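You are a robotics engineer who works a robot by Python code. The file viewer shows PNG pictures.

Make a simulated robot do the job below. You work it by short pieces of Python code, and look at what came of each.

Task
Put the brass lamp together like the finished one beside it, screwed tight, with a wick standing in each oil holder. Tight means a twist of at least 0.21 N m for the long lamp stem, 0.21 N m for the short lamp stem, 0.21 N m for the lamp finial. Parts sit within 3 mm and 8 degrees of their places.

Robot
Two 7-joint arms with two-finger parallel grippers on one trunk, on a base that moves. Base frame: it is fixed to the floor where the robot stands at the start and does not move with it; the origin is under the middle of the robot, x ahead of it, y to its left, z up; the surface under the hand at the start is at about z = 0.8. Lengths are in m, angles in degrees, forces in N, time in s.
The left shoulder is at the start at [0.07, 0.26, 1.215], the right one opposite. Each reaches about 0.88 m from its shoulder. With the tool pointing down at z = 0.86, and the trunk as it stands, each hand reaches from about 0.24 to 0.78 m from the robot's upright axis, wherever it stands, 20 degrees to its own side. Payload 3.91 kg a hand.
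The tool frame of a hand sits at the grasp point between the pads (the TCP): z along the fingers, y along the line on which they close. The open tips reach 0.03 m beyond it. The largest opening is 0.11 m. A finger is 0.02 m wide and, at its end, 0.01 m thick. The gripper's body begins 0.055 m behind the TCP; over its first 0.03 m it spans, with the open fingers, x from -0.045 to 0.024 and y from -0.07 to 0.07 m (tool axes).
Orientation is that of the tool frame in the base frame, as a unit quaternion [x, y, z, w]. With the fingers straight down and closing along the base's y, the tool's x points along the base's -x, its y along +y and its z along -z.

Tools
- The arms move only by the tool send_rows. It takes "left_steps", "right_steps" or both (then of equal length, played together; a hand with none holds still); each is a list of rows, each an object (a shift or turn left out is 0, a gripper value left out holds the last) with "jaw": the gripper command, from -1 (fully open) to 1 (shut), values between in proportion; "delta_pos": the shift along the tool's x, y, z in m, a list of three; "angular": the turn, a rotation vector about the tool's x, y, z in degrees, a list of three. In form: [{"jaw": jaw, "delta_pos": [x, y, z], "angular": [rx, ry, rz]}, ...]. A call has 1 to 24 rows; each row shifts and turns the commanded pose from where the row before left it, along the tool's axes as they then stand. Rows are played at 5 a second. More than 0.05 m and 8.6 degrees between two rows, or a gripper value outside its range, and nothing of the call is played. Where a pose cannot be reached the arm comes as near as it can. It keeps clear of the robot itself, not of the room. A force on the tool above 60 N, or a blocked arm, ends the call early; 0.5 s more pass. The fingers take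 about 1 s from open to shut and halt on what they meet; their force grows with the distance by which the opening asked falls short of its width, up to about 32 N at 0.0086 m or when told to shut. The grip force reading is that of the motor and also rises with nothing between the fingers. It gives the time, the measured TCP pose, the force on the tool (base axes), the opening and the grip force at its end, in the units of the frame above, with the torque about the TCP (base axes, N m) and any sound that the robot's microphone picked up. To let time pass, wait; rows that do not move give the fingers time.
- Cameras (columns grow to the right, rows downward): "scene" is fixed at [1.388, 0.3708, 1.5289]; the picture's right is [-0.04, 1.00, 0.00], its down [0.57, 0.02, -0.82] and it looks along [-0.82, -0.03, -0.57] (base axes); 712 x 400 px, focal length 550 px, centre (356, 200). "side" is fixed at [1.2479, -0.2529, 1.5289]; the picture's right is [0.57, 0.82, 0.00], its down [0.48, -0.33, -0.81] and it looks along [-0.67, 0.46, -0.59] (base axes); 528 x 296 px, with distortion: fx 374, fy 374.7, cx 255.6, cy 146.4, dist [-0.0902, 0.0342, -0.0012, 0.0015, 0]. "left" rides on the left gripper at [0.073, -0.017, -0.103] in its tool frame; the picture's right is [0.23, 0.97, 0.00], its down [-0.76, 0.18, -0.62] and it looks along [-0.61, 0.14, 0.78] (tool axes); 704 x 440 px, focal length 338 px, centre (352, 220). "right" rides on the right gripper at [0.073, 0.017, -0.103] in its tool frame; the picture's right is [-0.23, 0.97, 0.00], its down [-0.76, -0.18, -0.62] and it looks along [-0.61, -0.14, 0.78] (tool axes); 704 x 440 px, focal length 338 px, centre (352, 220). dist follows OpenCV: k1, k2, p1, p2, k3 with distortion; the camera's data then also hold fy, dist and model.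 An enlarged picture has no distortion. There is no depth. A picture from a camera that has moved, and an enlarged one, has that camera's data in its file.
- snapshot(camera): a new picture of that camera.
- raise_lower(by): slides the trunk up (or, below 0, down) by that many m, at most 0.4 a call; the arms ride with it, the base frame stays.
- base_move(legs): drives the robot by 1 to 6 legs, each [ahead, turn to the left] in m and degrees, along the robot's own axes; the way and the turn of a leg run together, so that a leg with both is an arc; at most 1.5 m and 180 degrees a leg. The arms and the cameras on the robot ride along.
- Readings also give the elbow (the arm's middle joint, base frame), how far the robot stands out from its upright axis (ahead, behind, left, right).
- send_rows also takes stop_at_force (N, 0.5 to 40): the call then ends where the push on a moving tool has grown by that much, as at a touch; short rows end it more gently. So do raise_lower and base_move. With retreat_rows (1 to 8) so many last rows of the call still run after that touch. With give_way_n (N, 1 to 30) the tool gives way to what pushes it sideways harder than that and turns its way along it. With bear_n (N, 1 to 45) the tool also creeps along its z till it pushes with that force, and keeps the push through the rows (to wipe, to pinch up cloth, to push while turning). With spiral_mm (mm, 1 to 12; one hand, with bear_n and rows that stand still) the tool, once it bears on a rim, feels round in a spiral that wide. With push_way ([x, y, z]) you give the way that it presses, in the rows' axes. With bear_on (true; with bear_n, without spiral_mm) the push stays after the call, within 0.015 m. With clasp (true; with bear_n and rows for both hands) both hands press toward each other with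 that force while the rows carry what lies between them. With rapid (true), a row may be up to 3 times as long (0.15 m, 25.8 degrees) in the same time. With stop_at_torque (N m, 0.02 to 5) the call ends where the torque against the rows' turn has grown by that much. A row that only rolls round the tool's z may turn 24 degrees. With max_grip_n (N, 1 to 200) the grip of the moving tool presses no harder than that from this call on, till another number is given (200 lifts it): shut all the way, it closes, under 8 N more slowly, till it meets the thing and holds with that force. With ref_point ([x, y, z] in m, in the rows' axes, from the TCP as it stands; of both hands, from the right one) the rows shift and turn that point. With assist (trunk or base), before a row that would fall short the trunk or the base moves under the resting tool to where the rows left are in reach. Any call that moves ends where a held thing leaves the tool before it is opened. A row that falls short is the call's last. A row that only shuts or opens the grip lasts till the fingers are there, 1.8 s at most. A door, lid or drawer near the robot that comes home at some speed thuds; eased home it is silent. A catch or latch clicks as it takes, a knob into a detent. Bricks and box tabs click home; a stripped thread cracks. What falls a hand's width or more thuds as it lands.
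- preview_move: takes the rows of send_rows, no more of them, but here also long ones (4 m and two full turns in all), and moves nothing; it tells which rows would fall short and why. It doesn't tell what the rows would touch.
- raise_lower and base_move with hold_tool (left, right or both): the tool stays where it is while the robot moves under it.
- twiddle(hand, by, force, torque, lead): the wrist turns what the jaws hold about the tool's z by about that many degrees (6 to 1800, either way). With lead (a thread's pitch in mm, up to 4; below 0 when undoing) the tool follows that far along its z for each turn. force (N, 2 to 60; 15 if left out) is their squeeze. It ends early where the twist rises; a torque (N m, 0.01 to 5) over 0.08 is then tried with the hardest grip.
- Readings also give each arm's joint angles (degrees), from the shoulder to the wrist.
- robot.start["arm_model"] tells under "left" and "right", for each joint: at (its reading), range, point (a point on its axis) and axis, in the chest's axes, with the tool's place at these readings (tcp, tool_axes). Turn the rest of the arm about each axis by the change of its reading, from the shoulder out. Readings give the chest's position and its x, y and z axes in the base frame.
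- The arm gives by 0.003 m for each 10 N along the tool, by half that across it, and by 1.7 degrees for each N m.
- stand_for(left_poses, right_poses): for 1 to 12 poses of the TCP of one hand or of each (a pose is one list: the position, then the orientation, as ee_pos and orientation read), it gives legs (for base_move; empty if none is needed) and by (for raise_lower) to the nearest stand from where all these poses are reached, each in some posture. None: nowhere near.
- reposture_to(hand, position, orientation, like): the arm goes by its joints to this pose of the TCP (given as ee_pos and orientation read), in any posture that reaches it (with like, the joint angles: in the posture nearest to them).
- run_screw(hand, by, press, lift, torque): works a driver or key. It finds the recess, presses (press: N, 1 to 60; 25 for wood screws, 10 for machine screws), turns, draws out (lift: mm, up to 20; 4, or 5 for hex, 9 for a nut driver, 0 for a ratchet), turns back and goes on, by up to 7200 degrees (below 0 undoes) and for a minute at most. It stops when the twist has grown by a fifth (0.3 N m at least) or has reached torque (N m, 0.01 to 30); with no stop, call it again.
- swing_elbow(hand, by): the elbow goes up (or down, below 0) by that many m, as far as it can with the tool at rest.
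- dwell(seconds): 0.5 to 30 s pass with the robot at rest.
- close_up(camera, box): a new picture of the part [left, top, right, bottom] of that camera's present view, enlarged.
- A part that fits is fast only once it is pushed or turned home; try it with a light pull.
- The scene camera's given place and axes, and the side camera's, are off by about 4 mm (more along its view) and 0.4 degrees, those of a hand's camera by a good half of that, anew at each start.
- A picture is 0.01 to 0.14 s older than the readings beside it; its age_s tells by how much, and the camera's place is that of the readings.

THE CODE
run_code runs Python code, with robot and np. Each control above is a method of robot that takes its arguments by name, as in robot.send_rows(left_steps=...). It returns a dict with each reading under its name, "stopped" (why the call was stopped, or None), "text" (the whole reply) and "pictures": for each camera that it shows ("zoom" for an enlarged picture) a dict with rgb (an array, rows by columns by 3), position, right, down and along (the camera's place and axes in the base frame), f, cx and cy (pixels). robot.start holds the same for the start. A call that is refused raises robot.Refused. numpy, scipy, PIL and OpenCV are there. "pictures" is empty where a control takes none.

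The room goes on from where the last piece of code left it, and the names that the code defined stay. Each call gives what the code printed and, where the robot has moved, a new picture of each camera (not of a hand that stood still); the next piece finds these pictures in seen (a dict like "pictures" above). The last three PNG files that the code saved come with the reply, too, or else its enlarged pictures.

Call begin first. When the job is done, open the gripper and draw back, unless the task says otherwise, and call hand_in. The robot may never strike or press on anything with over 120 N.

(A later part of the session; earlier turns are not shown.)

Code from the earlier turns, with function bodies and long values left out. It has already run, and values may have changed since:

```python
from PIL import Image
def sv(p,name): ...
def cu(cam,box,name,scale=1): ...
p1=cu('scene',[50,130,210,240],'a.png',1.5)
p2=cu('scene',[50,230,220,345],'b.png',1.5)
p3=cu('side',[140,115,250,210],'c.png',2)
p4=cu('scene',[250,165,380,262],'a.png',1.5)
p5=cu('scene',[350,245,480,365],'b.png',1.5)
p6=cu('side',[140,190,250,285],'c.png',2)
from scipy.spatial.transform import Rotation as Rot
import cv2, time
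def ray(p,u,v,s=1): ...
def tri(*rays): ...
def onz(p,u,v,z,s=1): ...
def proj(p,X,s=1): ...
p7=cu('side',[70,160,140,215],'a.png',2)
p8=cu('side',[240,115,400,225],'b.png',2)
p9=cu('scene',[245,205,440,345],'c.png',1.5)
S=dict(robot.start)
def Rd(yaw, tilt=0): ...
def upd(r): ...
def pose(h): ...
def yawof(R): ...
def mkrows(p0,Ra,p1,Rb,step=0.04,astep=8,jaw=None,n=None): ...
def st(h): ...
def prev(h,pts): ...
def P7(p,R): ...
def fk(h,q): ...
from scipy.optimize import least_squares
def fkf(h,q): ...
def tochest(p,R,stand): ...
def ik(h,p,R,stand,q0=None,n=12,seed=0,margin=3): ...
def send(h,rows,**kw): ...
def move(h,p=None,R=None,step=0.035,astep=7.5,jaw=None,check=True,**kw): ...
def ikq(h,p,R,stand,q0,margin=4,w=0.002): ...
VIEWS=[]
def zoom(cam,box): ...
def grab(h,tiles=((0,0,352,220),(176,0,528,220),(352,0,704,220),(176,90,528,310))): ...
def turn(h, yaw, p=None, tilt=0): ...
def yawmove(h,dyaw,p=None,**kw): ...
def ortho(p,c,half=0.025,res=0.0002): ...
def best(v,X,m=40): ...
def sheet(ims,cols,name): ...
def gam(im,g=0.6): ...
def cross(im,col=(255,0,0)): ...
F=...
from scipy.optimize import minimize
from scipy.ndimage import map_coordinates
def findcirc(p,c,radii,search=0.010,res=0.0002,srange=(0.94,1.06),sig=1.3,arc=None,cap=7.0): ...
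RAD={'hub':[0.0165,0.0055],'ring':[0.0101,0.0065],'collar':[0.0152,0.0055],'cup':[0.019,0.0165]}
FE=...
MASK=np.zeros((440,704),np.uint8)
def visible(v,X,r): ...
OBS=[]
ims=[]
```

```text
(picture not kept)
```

```python
def camR(p): return np.array([p['right'],p['down'],p['along']]).T
def ortho_n(M):
    U,_,Vt=np.linalg.svd(M); return U@Vt
# nominal mount
mt=np.mean([v['R'].inv().apply(v['full']['position']-v['p']) for v in VIEWS],0)
mR=ortho_n(np.mean([v['R'].as_matrix().T@camR(v['full']) for v in VIEWS],0))
print(mt,mR)
keys=list(FE)
def BA(mode,sp=0.0005,sr=0.08):
    nv=len(VIEWS)
    base=[]
    for v in VIEWS:
        if mode=='cam': base.append((np.array(v['full']['position']),ortho_n(camR(v['full']))))
        else: base.append((v['p']+v['R'].apply(mt),v['R'].as_matrix()@mR))
    def f(x,det=False):
        dt,dr=x[:3],x[3:6]; P=x[6:6+3*len(keys)].reshape(-1,3); V=x[6+3*len(keys):].reshape(-1,6)
        dR=cv2.Rodrigues(dr)[0]; res=[]
        cams=[(b[0]+b[1]@dt+V[i,:3],cv2.Rodrigues(V[i,3:])[0]@b[1]@dR) for i,b in enumerate(base)]
        for i,k,uv,s,q in OBS:
            c,R=cams[i]; Y=R.T@(P[keys.index(k)]-c)
            res+=list((Y[:2]/Y[2]*338.4+[352,220]-uv)/0.2)
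        res=np.array(res)
        if det: return res*0.2,V
        return np.r_[res,dt/0.002,dr/np.radians(0.25),(V[:,:3]/sp).ravel(),(V[:,3:]/np.radians(sr)).ravel()]
    x0=np.r_[np.zeros(6),np.array([FE[k][1] for k in keys]).ravel(),np.zeros(6*nv)]
    r=least_squares(f,x0,loss='soft_l1',x_scale=0.001)
    e,V=f(r.x,True); cov=np.linalg.inv(r.jac.T@r.jac)
    print(mode,sp,sr,'cost',round(r.cost,1),'rms px',np.sqrt((e**2).mean()).round(3),'dt tool',(mR@r.x[:3]*1000).round(2),'dr',np.degrees(r.x[3:6]).round(3),'sd',(np.sqrt(np.diag(cov))[:3]*1000).round(2),'V',(V[:,:3].std(0)*1000).round(2),np.degrees(V[:,3:].std(0)).round(3))
    return r.x
for m in ['cam','tcp']:
    for sp,sr in [(0.00002,0.005),(0.0005,0.08)]:
        x=BA(m,sp,sr)
        if m=='cam' and sp<1e-4: xc=x
for k,P in zip(keys,xc[6:6+3*len(keys)].reshape(-1,3)): print(k,P)
```

```text
[ 0.0731  0.0168 -0.1034] [[-0.2264 -0.7621 -0.6066]
 [ 0.974  -0.1773 -0.1409]
 [-0.0002 -0.6227  0.7824]]
cam 2e-05 0.005 cost 284.6 rms px 0.562 dt tool [-3.07  1.03  0.56] dr [ 0.348 -0.29   0.251] sd [0.21 0.32 0.26] V [0.02 0.01 0.  ] [0.044 0.051 0.003]
cam 0.0005 0.08 cost 20.2 rms px 0.059 dt tool [-2.68  1.24  2.23] dr [ 0.201 -0.224  0.083] sd [0.35 1.   1.24] V [0.43 0.48 0.34] [0.03  0.042 0.027]
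tcp 2e-05 0.005 cost 296.1 rms px 0.701 dt tool [-0.23  1.65  1.99] dr [-0.059 -0.051 -0.193] sd [0.26 0.57 0.4 ] V [0.01 0.02 0.  ] [0.025 0.019 0.002]
tcp 0.0005 0.08 cost 23.4 rms px 0.064 dt tool [-2.45  1.31  1.69] dr [ 0.234 -0.116 -0.055] sd [0.38 1.   1.21] V [0.5  0.4  0.36] [0.049 0.045 0.039]
hub3 [0.4682 0.4386 0.8333]
r3a [0.4343 0.4074 0.8253]
r3b [0.4581 0.4838 0.8248]
r3c [0.5122 0.4245 0.8255]
collar [0.5944 0.5171 0.8191]
hub5 [0.6695 0.2505 0.8349]
r5a [0.5905 0.2577 0.8257]
r5b [0.6524 0.3284 0.8267]
r5e [0.6381 0.1767 0.8259]
cup0 [0.5861 0.4024 0.8358]
cup1 [0.6434 0.3947 0.8363]
cup2 [0.701  0.3871 0.8365]
cup4 [0.594  0.4623 0.8357]
cup5 [0.6512 0.4543 0.8365]
at 41 s; pictures: none, as the robot has not moved
```

```python
MT={'right':mt};MR={'right':mR}
def avgpose(h,p,R,pic):
    Rc=ortho_n(camR(pic))@MR[h].T; pc=np.array(pic['position'])-Rc@MT[h]
    Ra=ortho_n(Rc+R.as_matrix()); 
    return (p+pc)/2,Rot.from_matrix(Ra)
for v in VIEWS:
    v['p0'],v['R0']=v['p'],v['R']
    v['p'],v['R']=avgpose('right',v['p0'],v['R0'],v['full'])
x=BA('tcp',0.00035,0.05)
CT={'right':mt+mR@x[:3]}; CR={'right':mR@cv2.Rodrigues(x[3:6])[0]}
W3={k:P for k,P in zip(keys,x[6:6+3*len(keys)].reshape(-1,3))}
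for k in W3: print(k,W3[k])
def recam(pic,h,p,R):
    q=dict(pic); M=R.as_matrix()@CR[h]
    q['position']=p+R.apply(CT[h]); q['right'],q['down'],q['along']=M[:,0],M[:,1],M[:,2]; return q
def toolcam(pic,h='right'): return recam(pic,h,np.zeros(3),Rot.identity())
ims=[]
for box,sg in [((170,150,266,210),-1),((450,100,546,160),1)]:
    z=toolcam(zoom('right',box)); im=gam(z['rgb']).copy()
    for X in [(a,sg*0.055,b) for a in (-0.01,0,0.01) for b in (0.03,0.02,0)]:
        u=proj(z,X); cv2.circle(im,(int(u[0]),int(u[1])),3,(255,0,0),1)
    ims.append(im)
sheet(ims,2,'a.png')
```

```text
tcp 0.00035 0.05 cost 25.2 rms px 0.067 dt tool [-2.51  1.26  2.06] dr [ 0.213 -0.186  0.032] sd [0.3  0.91 1.07] V [0.41 0.34 0.27] [0.028 0.025 0.016]
hub3 [0.4684 0.4389 0.8331]
r3a [0.4347 0.4076 0.8253]
r3b [0.4584 0.4838 0.825 ]
r3c [0.5124 0.425  0.8253]
collar [0.5937 0.5177 0.8191]
hub5 [0.6708 0.2514 0.8333]
r5a [0.5913 0.2587 0.825 ]
r5b [0.6534 0.3294 0.8253]
r5e [0.639  0.178  0.8254]
cup0 [0.5858 0.4035 0.8362]
cup1 [0.6432 0.396  0.8363]
cup2 [0.7008 0.3885 0.8362]
cup4 [0.5936 0.463  0.836 ]
cup5 [0.6511 0.4555 0.836 ]
at 41 s; pictures: a.png
```

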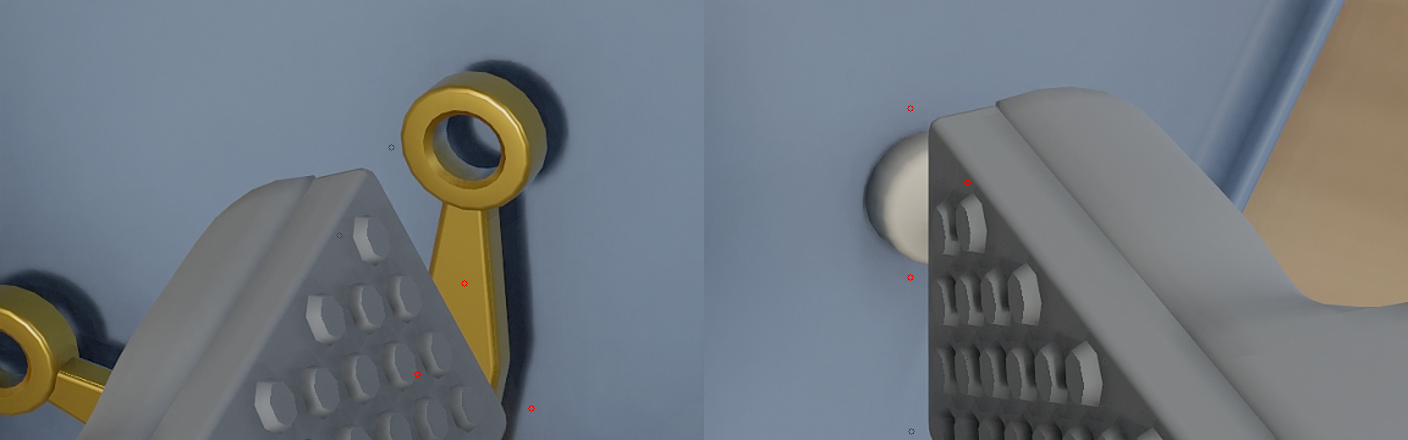

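```python
for box,sg,cs in [((170,150,266,210),-1,[(368,170),(507,420)]),((450,100,546,160),1,[(930-704,122),(930-704,432)])]:
    z=toolcam(zoom('right',box))
    for c in cs:
        o,d=ray(z,*c); print(o+d*(sg*0.0555-o[1])/d[1])
FIX={'scene':(np.zeros(3),np.eye(3)),'side':(np.zeros(3),np.eye(3))}
BASEP={c:robot.start['pictures'][c] for c in FIX}
def fixcam(pic,c):
    q=dict(pic); dt,dR=FIX[c]; M=dR@ortho_n(camR(pic)); q['position']=np.array(pic['position'])+dt
    q['right'],q['down'],q['along']=M[:,0],M[:,1],M[:,2]; return q
def fz(c,X,half):
    # enlarged picture of a fixed camera round a point, half = half height in m
    b=BASEP[c]; Y=ortho_n(camR(b)).T@(np.array(X)-b['position']); x,y=Y[:2]/Y[2]
    if 'dist' in b:
        k1,k2,p1,p2,k3=b['dist']; r2=x*x+y*y; f=1+k1*r2+k2*r2*r2; x,y=x*f+2*p1*x*y+p2*(r2+2*x*x),y*f+p1*(r2+2*y*y)+2*p2*x*y
    u,v=x*b['f']+b['cx'],y*b['f']+b['cy']; H,Wd=b['rgb'].shape[:2]; hh=half/Y[2]*b['f']; hw=hh*Wd/H
    box=[max(0,u-hw),max(0,v-hh),min(Wd,u+hw),min(H,v+hh)]
    return fixcam(zoom(c,box),c)
FOBS={'scene':[],'side':[]}; ims=[]
RAD['hub']=[0.0162,0.0054];RAD['cup']=[0.0186,0.0161];RAD['ring']=[0.01,0.0064];RAD['collar']=[0.015,0.0054]
for c in FIX:
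    for k in ['hub3','collar','hub5','cup0','cup2','cup4','r5e','r3a','r5b']:
        z=fz(c,W3[k],0.065); Xw,s,q,o=findcirc(z,W3[k],RAD[FE[k][0]],search=0.016,res=0.0003)
        print(c,k,((Xw-W3[k])*1000).round(1),round(s,3),round(q,2)); ims.append(cv2.resize(o,(150,150)))
        FOBS[c].append((W3[k],Xw-z['position']))
sheet(ims,9,'a.png')
```

```text
[ 0.0102 -0.0555  0.0272]
[-0.0089 -0.0555  0.0274]
[0.0099 0.0555 0.0281]
[-0.0091  0.0555  0.0281]
scene hub3 [11.4 -7.7  0. ] 0.972 1.15
scene collar [ 8.4 -7.6  0. ] 0.986 1.66
scene hub5 [ 9.3 -4.1  0. ] 0.973 0.8
scene cup0 [ 9.6 -6.3  0. ] 0.979 1.43
scene cup2 [ 7.9 -5.3  0. ] 0.984 1.92
scene cup4 [ 8.9 -7.   0. ] 0.982 1.79
scene r5e [10.5 -3.4  0. ] 0.999 1.21
scene r3a [12.6 -7.4  0. ] 0.994 1.11
scene r5b [ 9.2 -5.1  0. ] 0.983 1.09
side hub3 [ 0.9 -7.9  0. ] 0.981 1.14
side collar [ 0.3 -8.1  0. ] 0.997 1.44
side hub5 [ 0.5 -7.   0. ] 0.985 1.43
side cup0 [ 0.4 -7.6  0. ] 0.989 0.99
side cup2 [ 0.3 -7.3  0. ] 0.993 1.14
side cup4 [ 0.3 -8.   0. ] 0.989 1.4
side r5e [ 0.8 -7.2  0. ] 1.006 1.33
side r3a [ 1.2 -8.3  0. ] 1.023 1.08
side r5b [ 0.7 -7.4  0. ] 1.013 1.15
at 41 s; pictures: a.png
```

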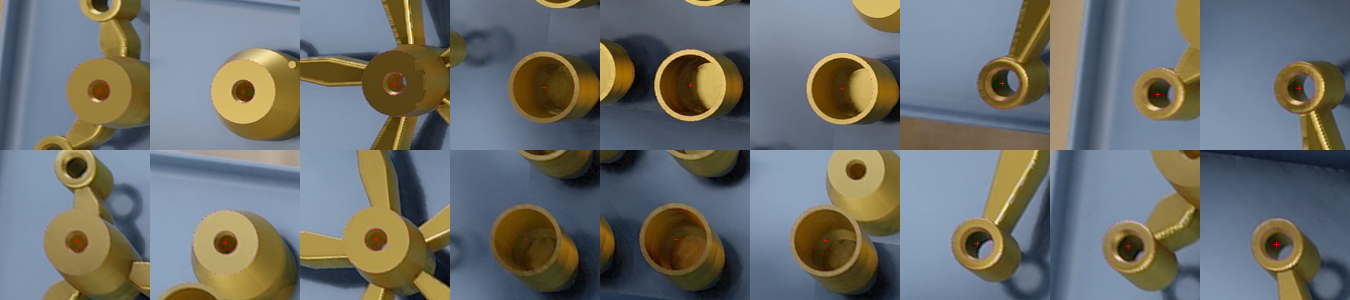

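```python
def fitfix(c):
    pos=np.array(BASEP[c]['position'])
    def f(x):
        dR=cv2.Rodrigues(x[3:])[0]; res=[]
        for P,d in FOBS[c]:
            d=dR@d/np.linalg.norm(d); res+=list(np.cross(P-pos-x[:3],d)/0.0003)
        return np.r_[res,x[:3]/0.005,x[3:]/np.radians(0.4)]
    r=least_squares(f,np.zeros(6),x_scale=0.001,loss='soft_l1'); FIX[c]=(r.x[:3],cv2.Rodrigues(r.x[3:])[0])
    print(c,r.x[:3],np.degrees(r.x[3:]),'rms mm',np.sqrt((r.fun[:-6]**2).mean())*0.3)
for c in FIX: fitfix(c)
def refix(p,c): return fixcam(p,c)
def vert(p,c,z0,z1,half=0.03,res=0.00025,grid=0.01,g=0.6):
    d=np.array(c[:2])-p['position'][:2]; d/=np.linalg.norm(d); e=np.array([d[1],-d[0],0])
    a=np.arange(-half,half,res)+res/2; zz=np.arange(z1,z0,-res)-res/2
    X=np.array([c[0],c[1],0])+a[None,:,None]*e+zz[:,None,None]*np.array([0,0,1])
    uv=proj(p,X).astype(np.float32)-0.5
    im=gam(cv2.remap(p['rgb'],uv[...,0],uv[...,1],cv2.INTER_CUBIC),g).copy()
    for z in np.arange(np.ceil(z0/grid)*grid,z1,grid):
        y=min(im.shape[0]-1,int((z1-z)/res)); im[y,::4]=(0,255,0); cv2.putText(im,'%d'%round(z*1000),(0,y-1),0,0.35,(255,255,255))
    for x in np.arange(-np.floor(half/grid)*grid,half,grid):
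        im[::4,min(im.shape[1]-1,int((x+half)/res))]=(255,0,0) if abs(x)<1e-6 else (0,255,0)
    return im
f1,f3,f4,f5,f7,f8,f9=refix(p1,'scene'),refix(p3,'side'),refix(p4,'scene'),refix(p5,'scene'),refix(p7,'side'),refix(p8,'side'),refix(p9,'scene')
LT=tri(ray(f4,466,48,1.5),ray(f3,752,30,2)); ST=tri(ray(f4,404,279,1.5),ray(f3,834,179,2)); FT=tri(ray(f9,1005,335,1.5),ray(f8,714,170,2)); BT=tri(ray(f1,543,250,1.5),ray(f7,451,105,2)); MTIP=tri(ray(f1,339,54,1.5),ray(f3,440,72,2))
print(LT,ST,FT,BT,MTIP,sep='\n')
WK=[tri(ray(f9,*a,1.5),ray(f8,*b,2))[0] for a,b in [((633,26),(220,94)),((496,129),(218,199)),((569,160),(289,196)),((625,116),(289,154)),((982,151),(525,81)),((1044,45),(480,5)),((1050,84),(513,26))]]+[tri(ray(f5,763,506,1.5),ray(f8,864,318,2))[0]]
print(np.array(WK))
ims=[]
for X in [LT[0],ST[0],FT[0],W3['hub5'],W3['collar']]:
    ims.append(vert(fz('scene',(X[0],X[1],0.87),0.075),X,0.78,0.95,0.03,0.00022))
sheet(ims,5,'a.png')
ims=[]
for X in [WK[1],W3['cup2'],W3['hub3'],W3['r5b'],BT[0]]:
    ims.append(vert(fz('scene',(X[0],X[1],0.84),0.065),X,0.78,0.90,0.03,0.00022))
sheet(ims,5,'b.png')
```

```text
scene [0.0032 0.0012 0.0033] [-0.0705  0.3273 -0.4078] rms mm 0.060044935440820034
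side [0.0001 0.0046 0.0003] [ 0.034   0.0605 -0.1256] rms mm 0.08301239939451502
(array([0.4218, 0.2339, 0.9387]), [0.0, 0.0])
(array([0.511 , 0.2221, 0.907 ]), [0.0001, 0.0001])
(array([0.6726, 0.5181, 0.8706]), [0.0, 0.0])
(array([ 0.3626, -0.161 ,  0.8881]), [0.0004, 0.0004])
(array([ 0.6913, -0.0317,  1.1546]), [0.0002, 0.0002])
[[0.4121 0.3623 0.8379]
 [0.4995 0.2979 0.8375]
 [0.5206 0.3339 0.8368]
 [0.4867 0.3596 0.837 ]
 [0.51   0.529  0.8382]
 [0.4223 0.5695 0.8371]
 [0.4563 0.568  0.8382]
 [0.7838 0.5224 0.8363]]
at 41 s; pictures: a.png, b.png
```

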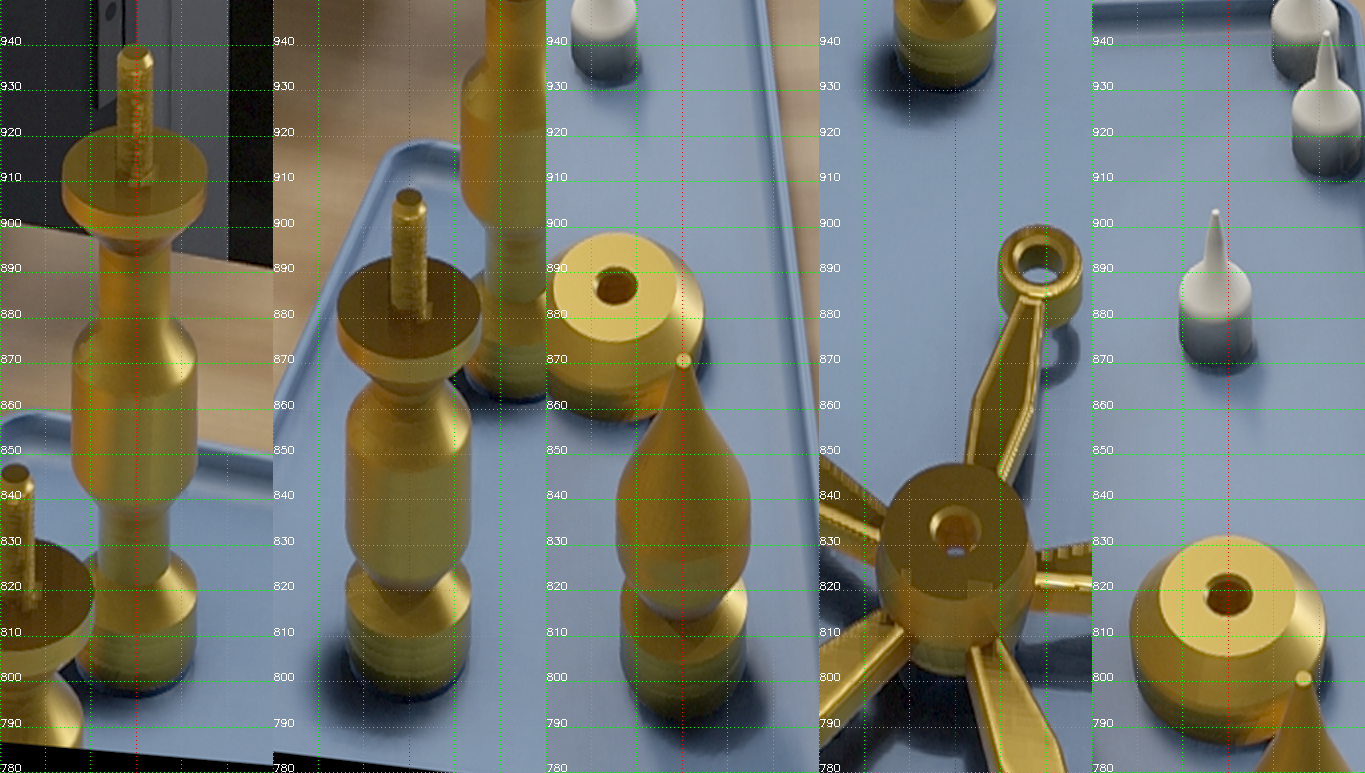

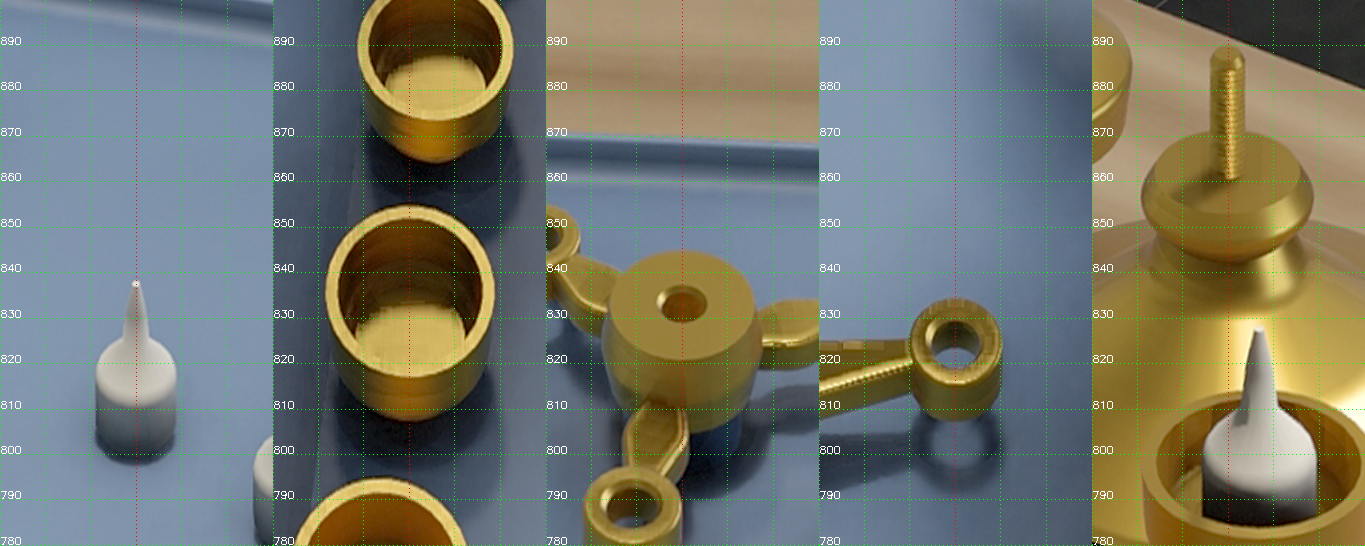

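```python
M0=MTIP[0]
ims=[]
for c in ['scene','side']:
    ims.append(vert(fz(c,(M0[0],M0[1],1.075),0.075),M0,0.98,1.17,0.06,0.00035))
    ims.append(vert(fz(c,(M0[0],M0[1],0.92),0.085),M0,0.83,1.02,0.06,0.00035))
sheet(ims,4,'a.png')
f2=refix(p2,'scene');f6=refix(p6,'side')
MW=[]
for a,b in [((297,174),(311,258)),((330,352),(533,354)),((645,317),(737,204)),((561,48),(397,82))]:
    t=tri(ray(f2,*a,1.5),ray(f6,*b,2)); MW.append(t[0]); d=t[0]-M0; print(t,np.hypot(*d[:2]).round(4),np.degrees(np.arctan2(d[1],d[0])).round(1))
for a,b in [((308,423),(349,434)),((459,525),(594,441))]:
    t=tri(ray(f1,*a,1.5),ray(f3,*b,2)); MW.append(t[0]); d=t[0]-M0; print(t,np.hypot(*d[:2]).round(4),np.degrees(np.arctan2(d[1],d[0])).round(1))
for k in ['r5a','r5b','r5e']:
    d=W3[k]-W3['hub5']; print(k,np.hypot(*d[:2]).round(4),np.degrees(np.arctan2(d[1],d[0])).round(1))
for k in ['r3a','r3b','r3c']:
    d=W3[k]-W3['hub3']; print(k,np.hypot(*d[:2]).round(4),np.degrees(np.arctan2(d[1],d[0])).round(1))
ims=[vert(fz('side',X,0.05),X,0.79,0.86,0.06,0.0002) for X in [W3['hub5'],W3['hub3']]]
ims+=[vert(fz('side',X-[0,0,0.02],0.05),X,X[2]-0.075,X[2]+0.005,0.06,0.0002) for X in [MW[0],MW[4]]]
sheet(ims,2,'b.png')
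```

```text
(array([ 0.6816, -0.1114,  0.9077]), [0.0001, 0.0001]) 0.0803 -97.0
(array([ 0.7634, -0.0657,  0.907 ]), [0.0006, 0.0006]) 0.0797 -25.2
(array([0.7458, 0.0265, 0.9077]), [0.0004, 0.0004]) 0.0797 46.9
(array([ 0.6137, -0.048 ,  0.9065]), [0.0019, 0.0019]) 0.0793 -168.1
(array([ 0.6857, -0.0773,  1.0294]), [0.0002, 0.0002]) 0.046 -97.0
(array([ 0.7335, -0.0138,  1.0293]), [0.0001, 0.0001]) 0.0458 23.0
r5a 0.0799 174.7
r5b 0.08 102.6
r5e 0.0799 -113.4
r3a 0.046 -137.2
r3b 0.046 102.6
r3c 0.0461 -17.5
at 41 s; pictures: a.png, b.png
```

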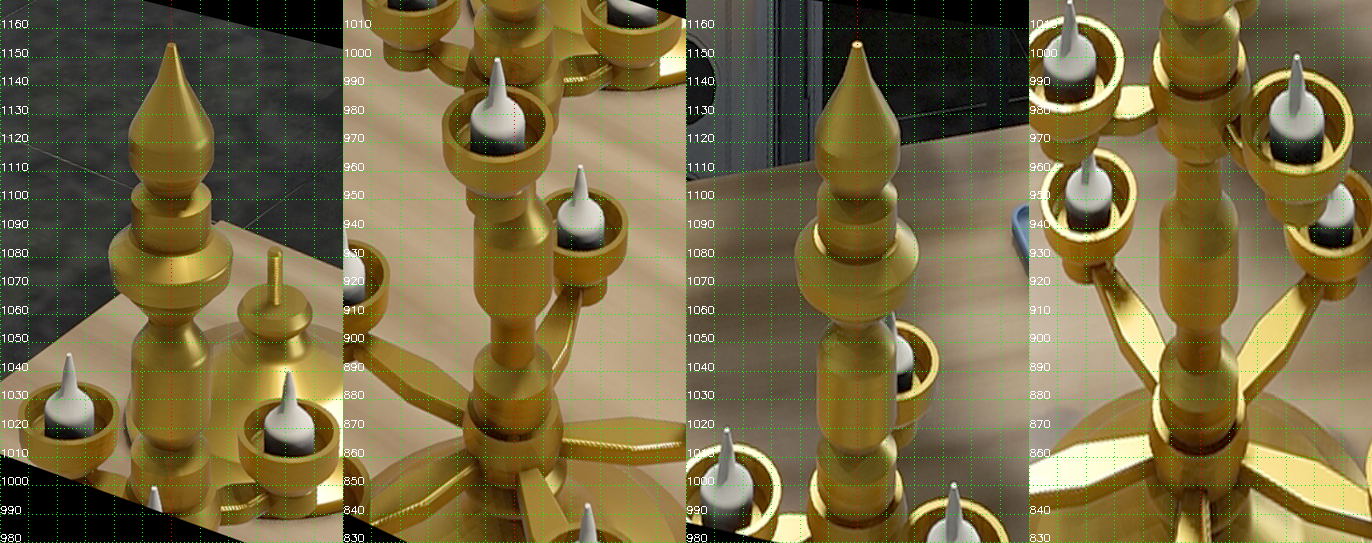

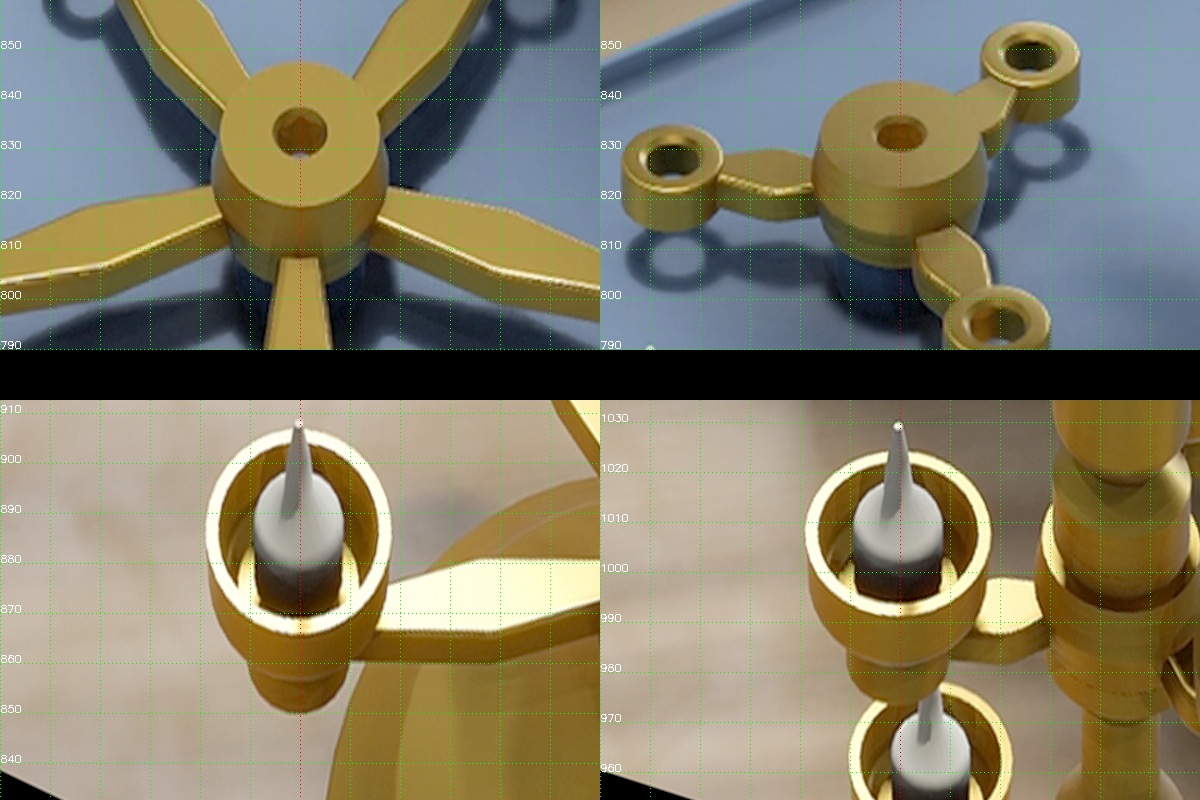

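```python
def heading():
    a=S['chest axes']; return S['robot x, y, heading'][2]
def c2w(x,y,z):
    h=np.radians(heading()); c=S['chest position']; return np.array([c[0]+x*np.cos(h)-y*np.sin(h),c[1]+x*np.sin(h)+y*np.cos(h),z])
def face(hd):
    r=upd(robot.base_move(legs=[[0,float(hd-heading())]]))
    if r['stopped']: print('BASE STOPPED',r['stopped'])
    return r
def look(h='right',X=None,half=0.03):
    r=upd(robot.snapshot(camera=h)); p,R=pose(h); f=r['pictures'][h]
    p,R=avgpose(h,p,R,f); v={'h':h,'p':p,'R':R,'full':recam(f,h,p,R)}
    return v
def hz(v,X,half):
    f=v['full']; u,w=proj(f,X); d=(np.array(X)-f['position'])@f['along']; hh=max(37,half/d*f['f']); hw=hh*1.6
    u=np.clip(u,hw,704-hw); w=np.clip(w,hh,440-hh)
    return recam(zoom(v['h'],[u-hw,w-hh,u+hw,w+hh]),v['h'],v['p'],v['R'])
move('right',c2w(0.40,-0.15,1.06),Rd(heading()-100)); st('right')
face(-35); st('right'); print(S['robot x, y, heading'])
B0=np.array([0.3626,-0.161,0.862]); BV=[]; ims=[]
for y in [-186,-280,-100]:
    yawmove('right',((y-yawof(pose('right')[1])+180)%360-180) if y!=-100 else 180,(B0[0],B0[1],0.96)); st('right')
    v=look(); z=hz(v,B0+[0,0,0.01],0.035); BV.append((v,z,hz(v,B0-[0,0,0.04],0.09))); ims.append(gam(z['rgb']))
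    ims.append(cross(gam(ortho(z,B0,0.022,0.0001))))
sheet(ims,2,'a.png')
```

```text
right t 43.3 p [0.4691 0.4595 1.0605] yaw -41.9 z [-0.003 -0.003 -1.   ] F [-0.7, 0.3, 0.6] T [-0.03, 0.0, -0.03] open 0.11 g 0.0 J [110.6, 20.9, -111.1, 129.8, -67.4, 6.6, -64.0] stop None
right t 48.0 p [ 0.3712 -0.1502  1.0594] yaw -134.4 z [-0.002  0.004 -1.   ] F [-0.3, -0.2, 0.1] T [0.01, -0.01, -0.01] open 0.11 g 0.1 J [110.5, 20.9, -111.1, 129.7, -67.4, 6.5, -64.1] stop None
[0.1328, 0.2043, -35.0]
right t 49.7 p [ 0.3635 -0.1611  0.9591] yaw 173.7 z [ 0.002  0.002 -1.   ] F [0.6, 0.0, -0.5] T [-0.01, -0.03, -0.03] open 0.11 g 0.1 J [97.1, 21.5, -116.7, 125.3, -66.1, -8.1, -18.2] stop None
right t 52.8 p [ 0.3624 -0.1594  0.9623] yaw 80.2 z [-0.001  0.002 -1.   ] F [0.0, -0.1, 0.8] T [0.02, 0.02, 0.02] open 0.11 g 0.0 J [95.1, 22.3, -113.5, 125.2, -69.5, -8.1, 75.2] stop None
right t 58.7 p [ 0.3623 -0.1614  0.9601] yaw -99.7 z [ 0.  0. -1.] F [-0.1, 0.2, -0.3] T [0.01, 0.0, -0.03] open 0.11 g 0.0 J [98.5, 20.9, -119.1, 125.3, -64.0, -7.9, -104.8] stop None
at 59 s; pictures: scene, right, left, side, a.png
```

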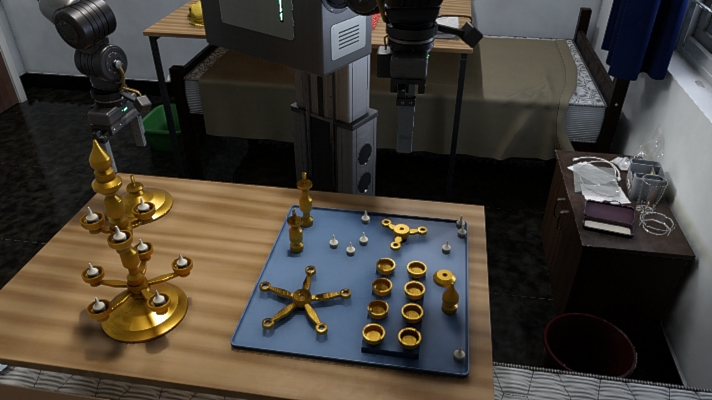

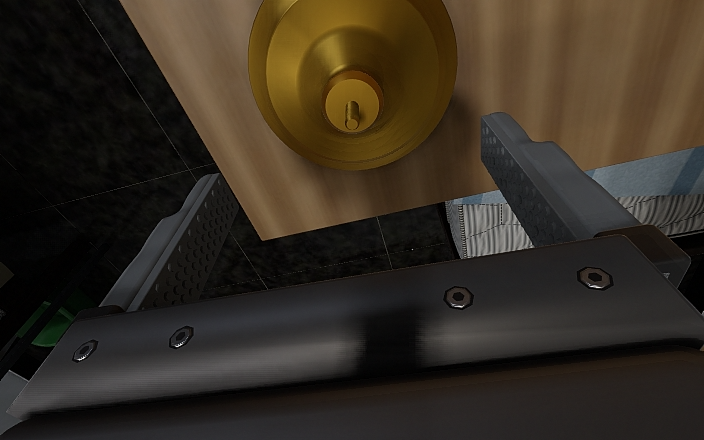

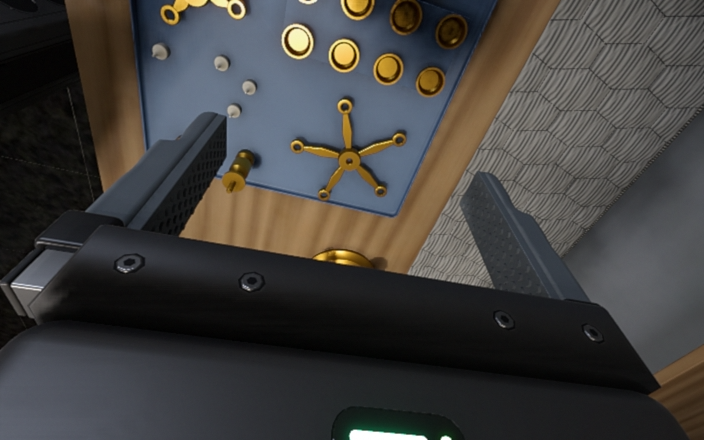

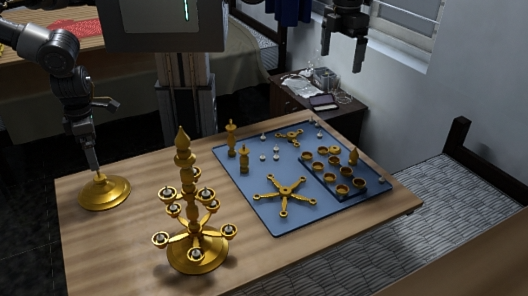

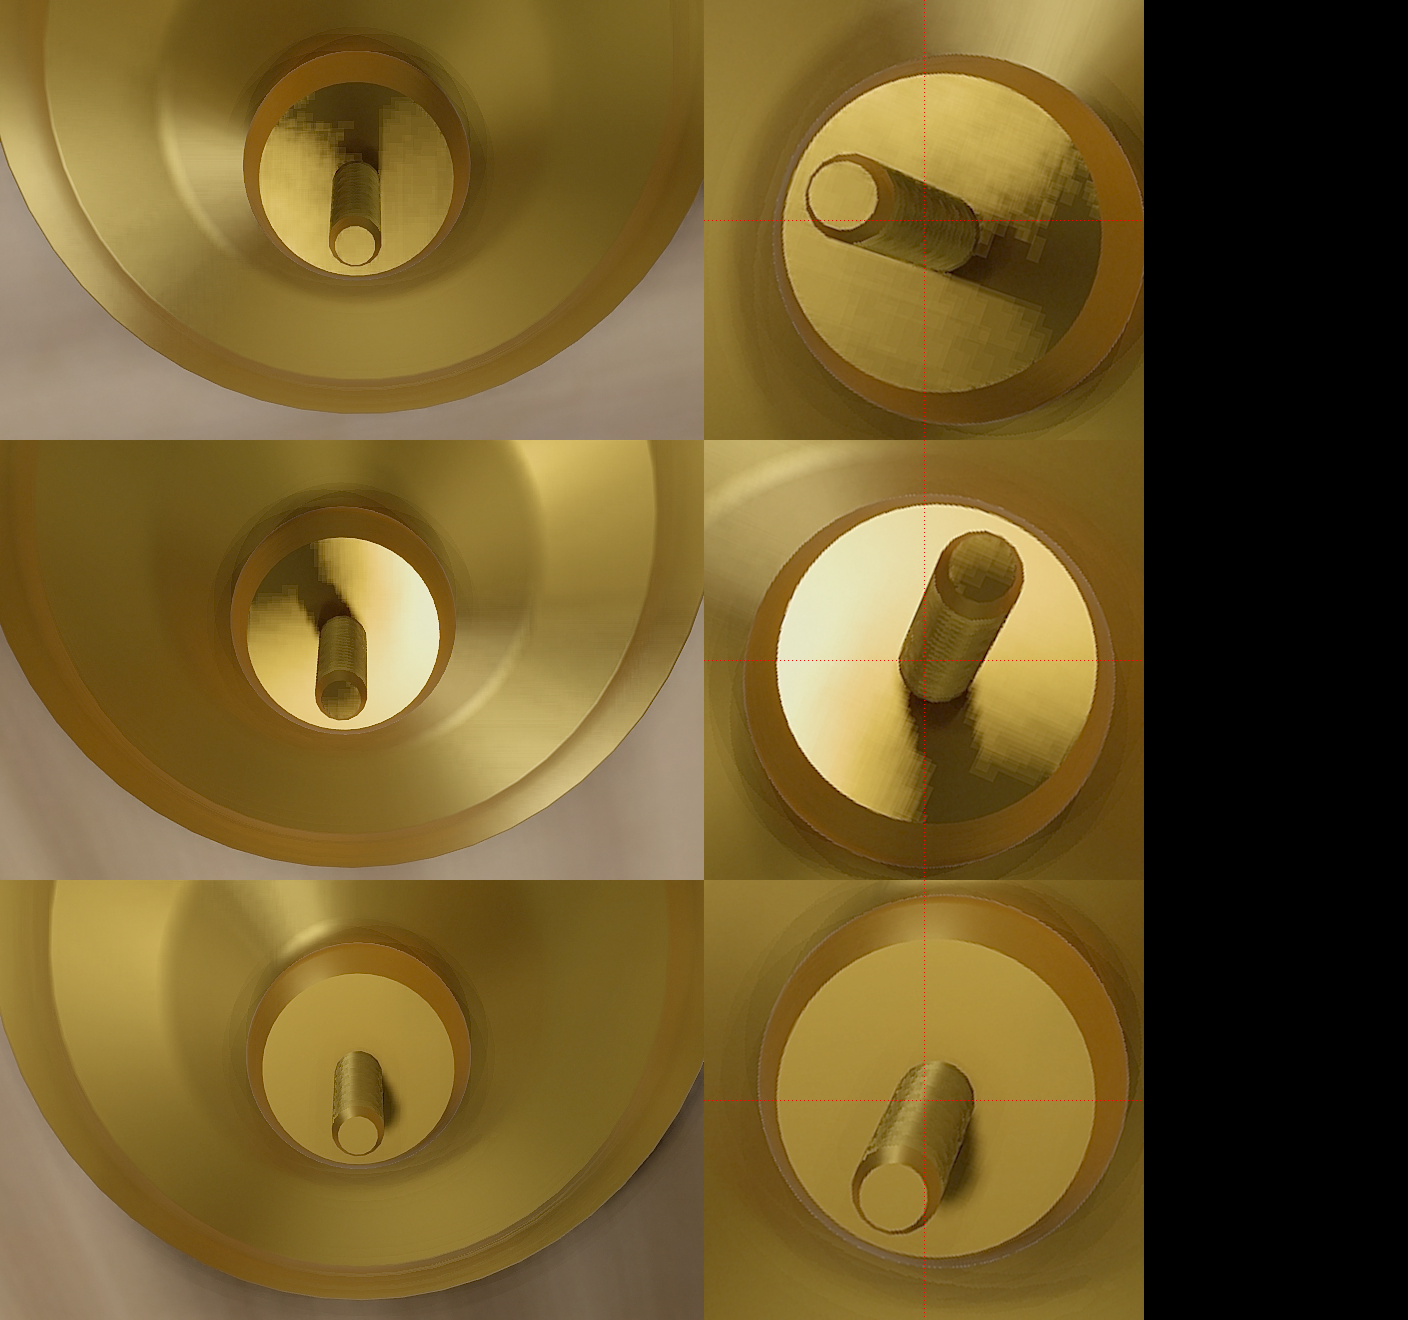

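```python
rays=[];rays2=[]
for v,z,z2 in BV:
    Xw,s,q,o=findcirc(z,B0,[0.016],search=0.004,res=0.00015); print(Xw,s,q)
    d=Xw-z['position']; rays.append((z['position'],d/np.linalg.norm(d)))
for (v,z,z2),uv in zip(BV,[(355,245.5),(341,700.5-440),(358,1136-880)]):
    rays2.append(ray(z,*uv))
print(tri(*rays),tri(*rays2))
BF=tri(*rays)[0]; BTIP=tri(*rays2)[0]
FOBS['scene'].append((BTIP,ray(p1,543,250,1.5)[1]));FOBS['side'].append((BTIP,ray(p7,451,104,2)[1]))
ims=[vert(fz(c,BTIP,0.06),BTIP,0.84,0.9,0.025,0.0001,0.005) for c in FIX]; sheet(ims,2,'a.png')
move('right',c2w(0.40,-0.15,1.03),Rd(heading()-150)); face(28); st('right')
H5=W3['hub5']
move('right',(H5[0],H5[1],0.93),Rd(-130.4)); st('right')
v=look(); z=hz(v,H5,0.03); Xw,s,q,o=findcirc(z,H5,RAD['hub'],search=0.005); print(Xw-H5,s,q); sheet([o],1,'b.png')
```

```text
[ 0.3644 -0.1623  0.862 ] 0.9962452680636334 1.3879099320871906
[ 0.3638 -0.1614  0.862 ] 0.9981260863771638 1.8149708866570649
[ 0.3638 -0.1608  0.862 ] 0.994621146243185 1.3257440469257038
(array([ 0.3639, -0.1615,  0.8608]), [0.0007, 0.0005, 0.0004]) (array([ 0.3639, -0.1615,  0.8869]), [0.0007, 0.0005, 0.0004])
right t 64.9 p [0.5528 0.2578 1.0281] yaw -122.1 z [-0.004 -0.002 -1.   ] F [1.1, 0.4, -0.6] T [0.0, 0.03, 0.01] open 0.11 g 0.1 J [106.5, 20.5, -112.9, 128.6, -67.2, 2.1, -14.4] stop None
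right t 66.4 p [0.6688 0.2527 0.9306] yaw -130.5 z [-0.003 -0.003 -1.   ] F [1.1, 0.2, -0.7] T [-0.01, 0.0, -0.02] open 0.11 g 0.1 J [94.7, 25.8, -119.5, 102.0, -62.4, -1.2, -36.7] stop None
[-0.      0.0001  0.    ] 0.9799343319242928 0.9426562218379648
at 66 s; pictures: scene, right, left, side, a.png, b.png
```

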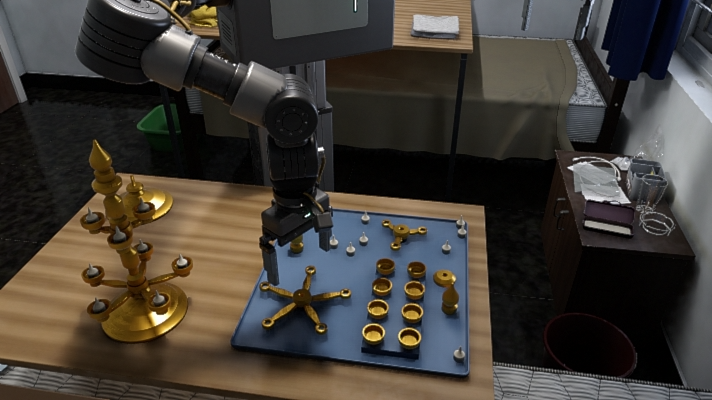

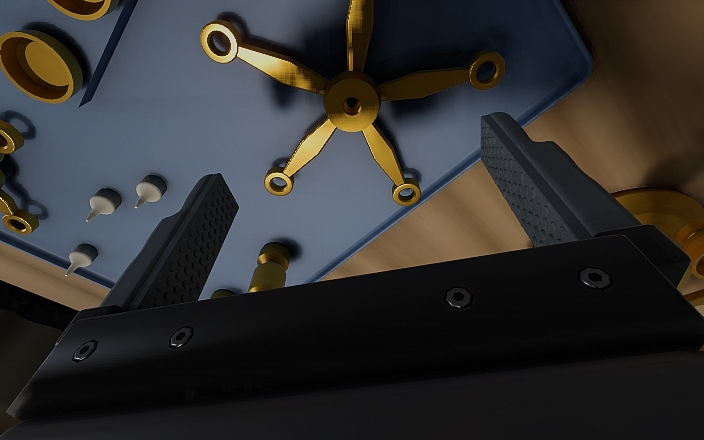

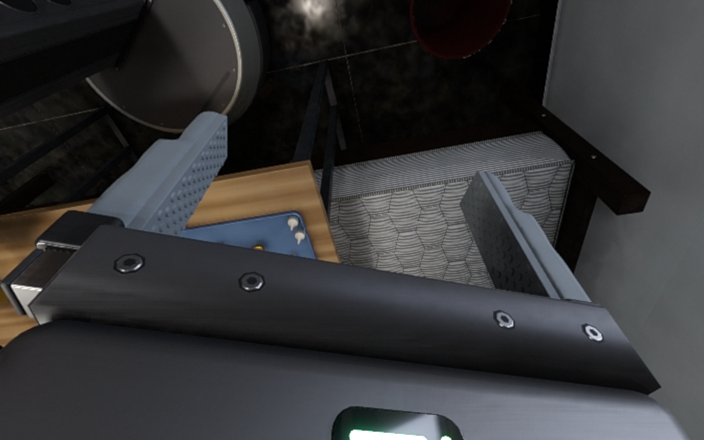

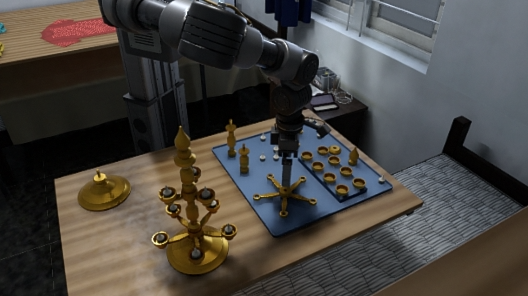

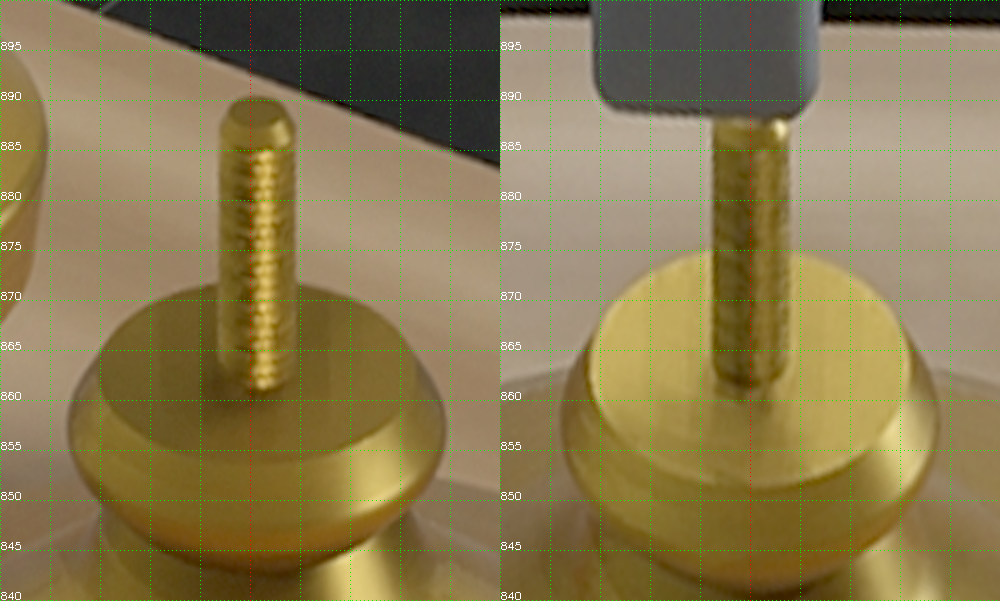

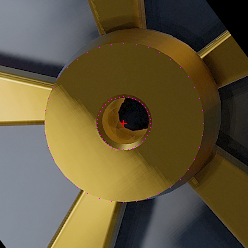

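```python
for c in FIX: fitfix(c)
def jw(w): return float(np.clip(1-w/0.055,-1,1))
def setjaw(h,w,n=1,**kw): return send(h,[{'jaw':jw(w)}]*n,**kw)
def nudge(h,d=(0,0,0),R=None,n=1,still=1,**kw):
    p0,Ra=pose(h); rows=mkrows(p0,Ra,p0+np.array(d),Ra if R is None else R*Ra,n=n)
    return send(h,rows+[{}]*still,**kw)
def meas(X,radii,h='right',search=0.005,v=None,**kw):
    v=v or look(h); z=hz(v,X,max(radii)+0.012); Xw,s,q,o=findcirc(z,X,radii,search=search,res=0.00015,**kw)
    return v,Xw,s,q,o
def axis_at(v,z):
    a=v['R'].apply([0,0,1]); return v['p']+a*(z-v['p'][2])/a[2]
def relax(v,X):
    # X minus the tool axis at X's height
    return X-axis_at(v,X[2])
setjaw('right',0.052)
move('right',(H5[0],H5[1],0.875),Rd(-130.4)); st('right')
for i in range(4):
    v,Xw,s,q,o=meas(H5,RAD['hub']); e=relax(v,Xw); print('p',v['p'],'tilt',v['R'].apply([0,0,1]),'X',Xw,'s %.3f q %.2f'%(s,q),'err mm',(e*1000).round(2))
    if i<3:
        dR=Rd(-130.4)*v['R'].inv(); nudge('right',np.r_[(Xw-v['p'])[:2] if i==0 else e[:2],0],R=dR if i==0 else None)
sheet([o],1,'b.png')
```

```text
scene [0.0023 0.0009 0.0054] [ 0.0128  0.2126 -0.3536] rms mm 0.12766966289750636
side [-0.0013  0.0024 -0.0003] [ 0.227  -0.0761 -0.1036] rms mm 0.18299804410651313
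right t 68.3 p [0.6708 0.251  0.8742] yaw -130.5 z [-0.002  0.004 -1.   ] F [0.3, 0.5, 0.0] T [0.03, 0.02, -0.01] open 0.0524 g 0.0 J [89.0, 24.2, -123.0, 96.5, -56.5, -4.4, -40.3] stop None
p [0.6708 0.2507 0.8742] tilt [-0.0025  0.0042 -1.    ] X [0.6709 0.2504 0.8333] s 0.984 q 0.74 err mm [ 0.24 -0.42  0.  ]
p [0.6709 0.2505 0.8742] tilt [ 0.007  -0.0027 -1.    ] X [0.6717 0.2511 0.8333] s 0.983 q 0.78 err mm [0.47 0.64 0.  ]
p [0.6709 0.2517 0.8752] tilt [ 0.0073 -0.0025 -1.    ] X [0.6715 0.2513 0.8333] s 0.984 q 0.78 err mm [ 0.29 -0.39  0.  ]
p [0.6708 0.2507 0.8752] tilt [ 0.0067 -0.0024 -1.    ] X [0.6714 0.251  0.8333] s 0.984 q 0.76 err mm [0.32 0.38 0.  ]
at 70 s; pictures: scene, right, side, b.png
```

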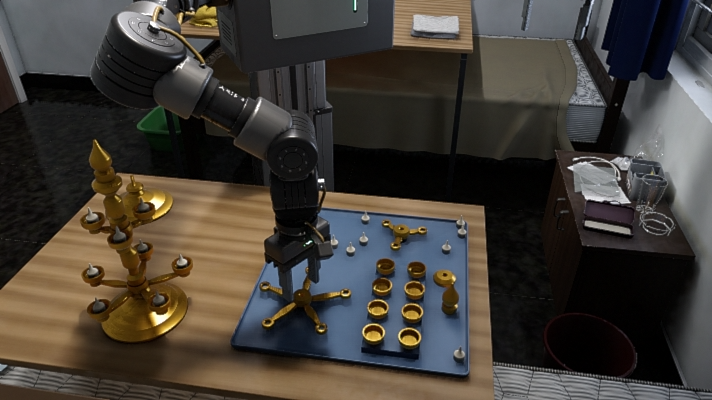

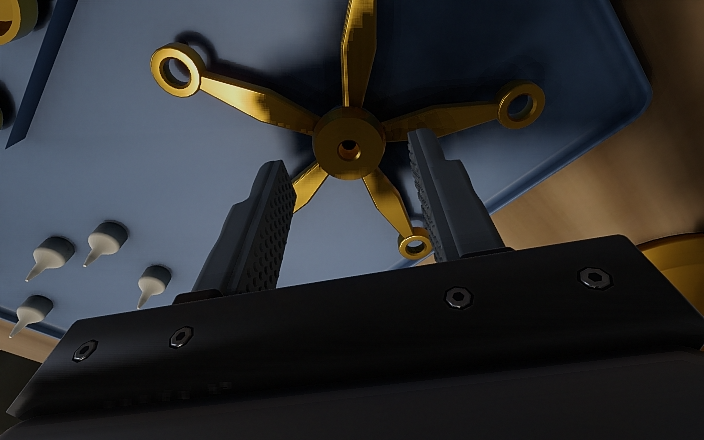

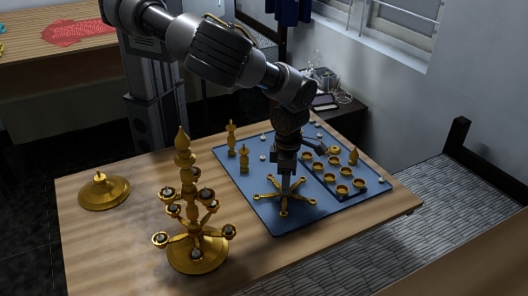

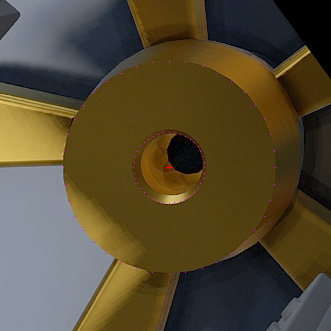

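```python
p,R=pose('right'); nudge('right',(0,0,0.8538-0.8752),R=Rot.from_rotvec([0.0012,0.0033,0]),n=3,stop_at_force=4); st('right')
v,Xw,s,q,o=meas(H5,RAD['hub']); print(v['p'],relax(v,Xw)*1000,s)
sheet([gam(fz('side',H5+[0,0,0.01],0.04)['rgb']),gam(fz('scene',H5+[0,0,0.01],0.04)['rgb'])],2,'a.png')
r=send('right',[{'jaw':1}],max_grip_n=25); st('right')
r=send('right',[{},{},{}]); st('right'); F0=np.array(S['right_contact_force'])
nudge('right',(0,0,0.03),n=4,still=3); st('right')
sheet([gam(fz('side',H5+[0,0,0.03],0.06)['rgb']),gam(fz('scene',H5+[0,0,0.03],0.06)['rgb'])],2,'b.png')
```

```text
right t 71.2 p [0.6722 0.2514 0.8537] yaw -130.5 z [ 0.008 -0.003 -1.   ] F [-1.2, 0.2, 0.2] T [0.0, 0.0, 0.02] open 0.0524 g 0.0 J [86.6, 23.2, -123.6, 94.0, -55.5, -5.8, -41.4] stop None
[0.6721 0.2509 0.8536] [-0.544   0.1564  0.    ] 0.9832894657223824
right t 72.3 p [0.6724 0.2506 0.8529] yaw -130.5 z [ 0.003  0.003 -1.   ] F [-0.7, -0.2, -0.1] T [-0.01, 0.02, 0.05] open 0.034 g 25.4 J [86.5, 23.5, -123.5, 94.0, -55.3, -5.6, -41.7] stop None
right t 73.0 p [0.6724 0.2507 0.8529] yaw -130.5 z [ 0.005  0.003 -1.   ] F [0.3, 0.7, 0.5] T [0.01, 0.07, 0.0] open 0.0338 g 25.2 J [86.5, 23.5, -123.5, 94.0, -55.3, -5.7, -41.7] stop None
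right t 74.5 p [0.6721 0.2509 0.8825] yaw -130.5 z [ 0.004 -0.    -1.   ] F [0.0, 0.2, -3.6] T [0.0, 0.0, 0.01] open 0.0338 g 25.5 J [89.8, 24.7, -122.2, 97.7, -57.9, -4.6, -39.6] stop None
at 75 s; pictures: scene, right, side, a.png, b.png
```

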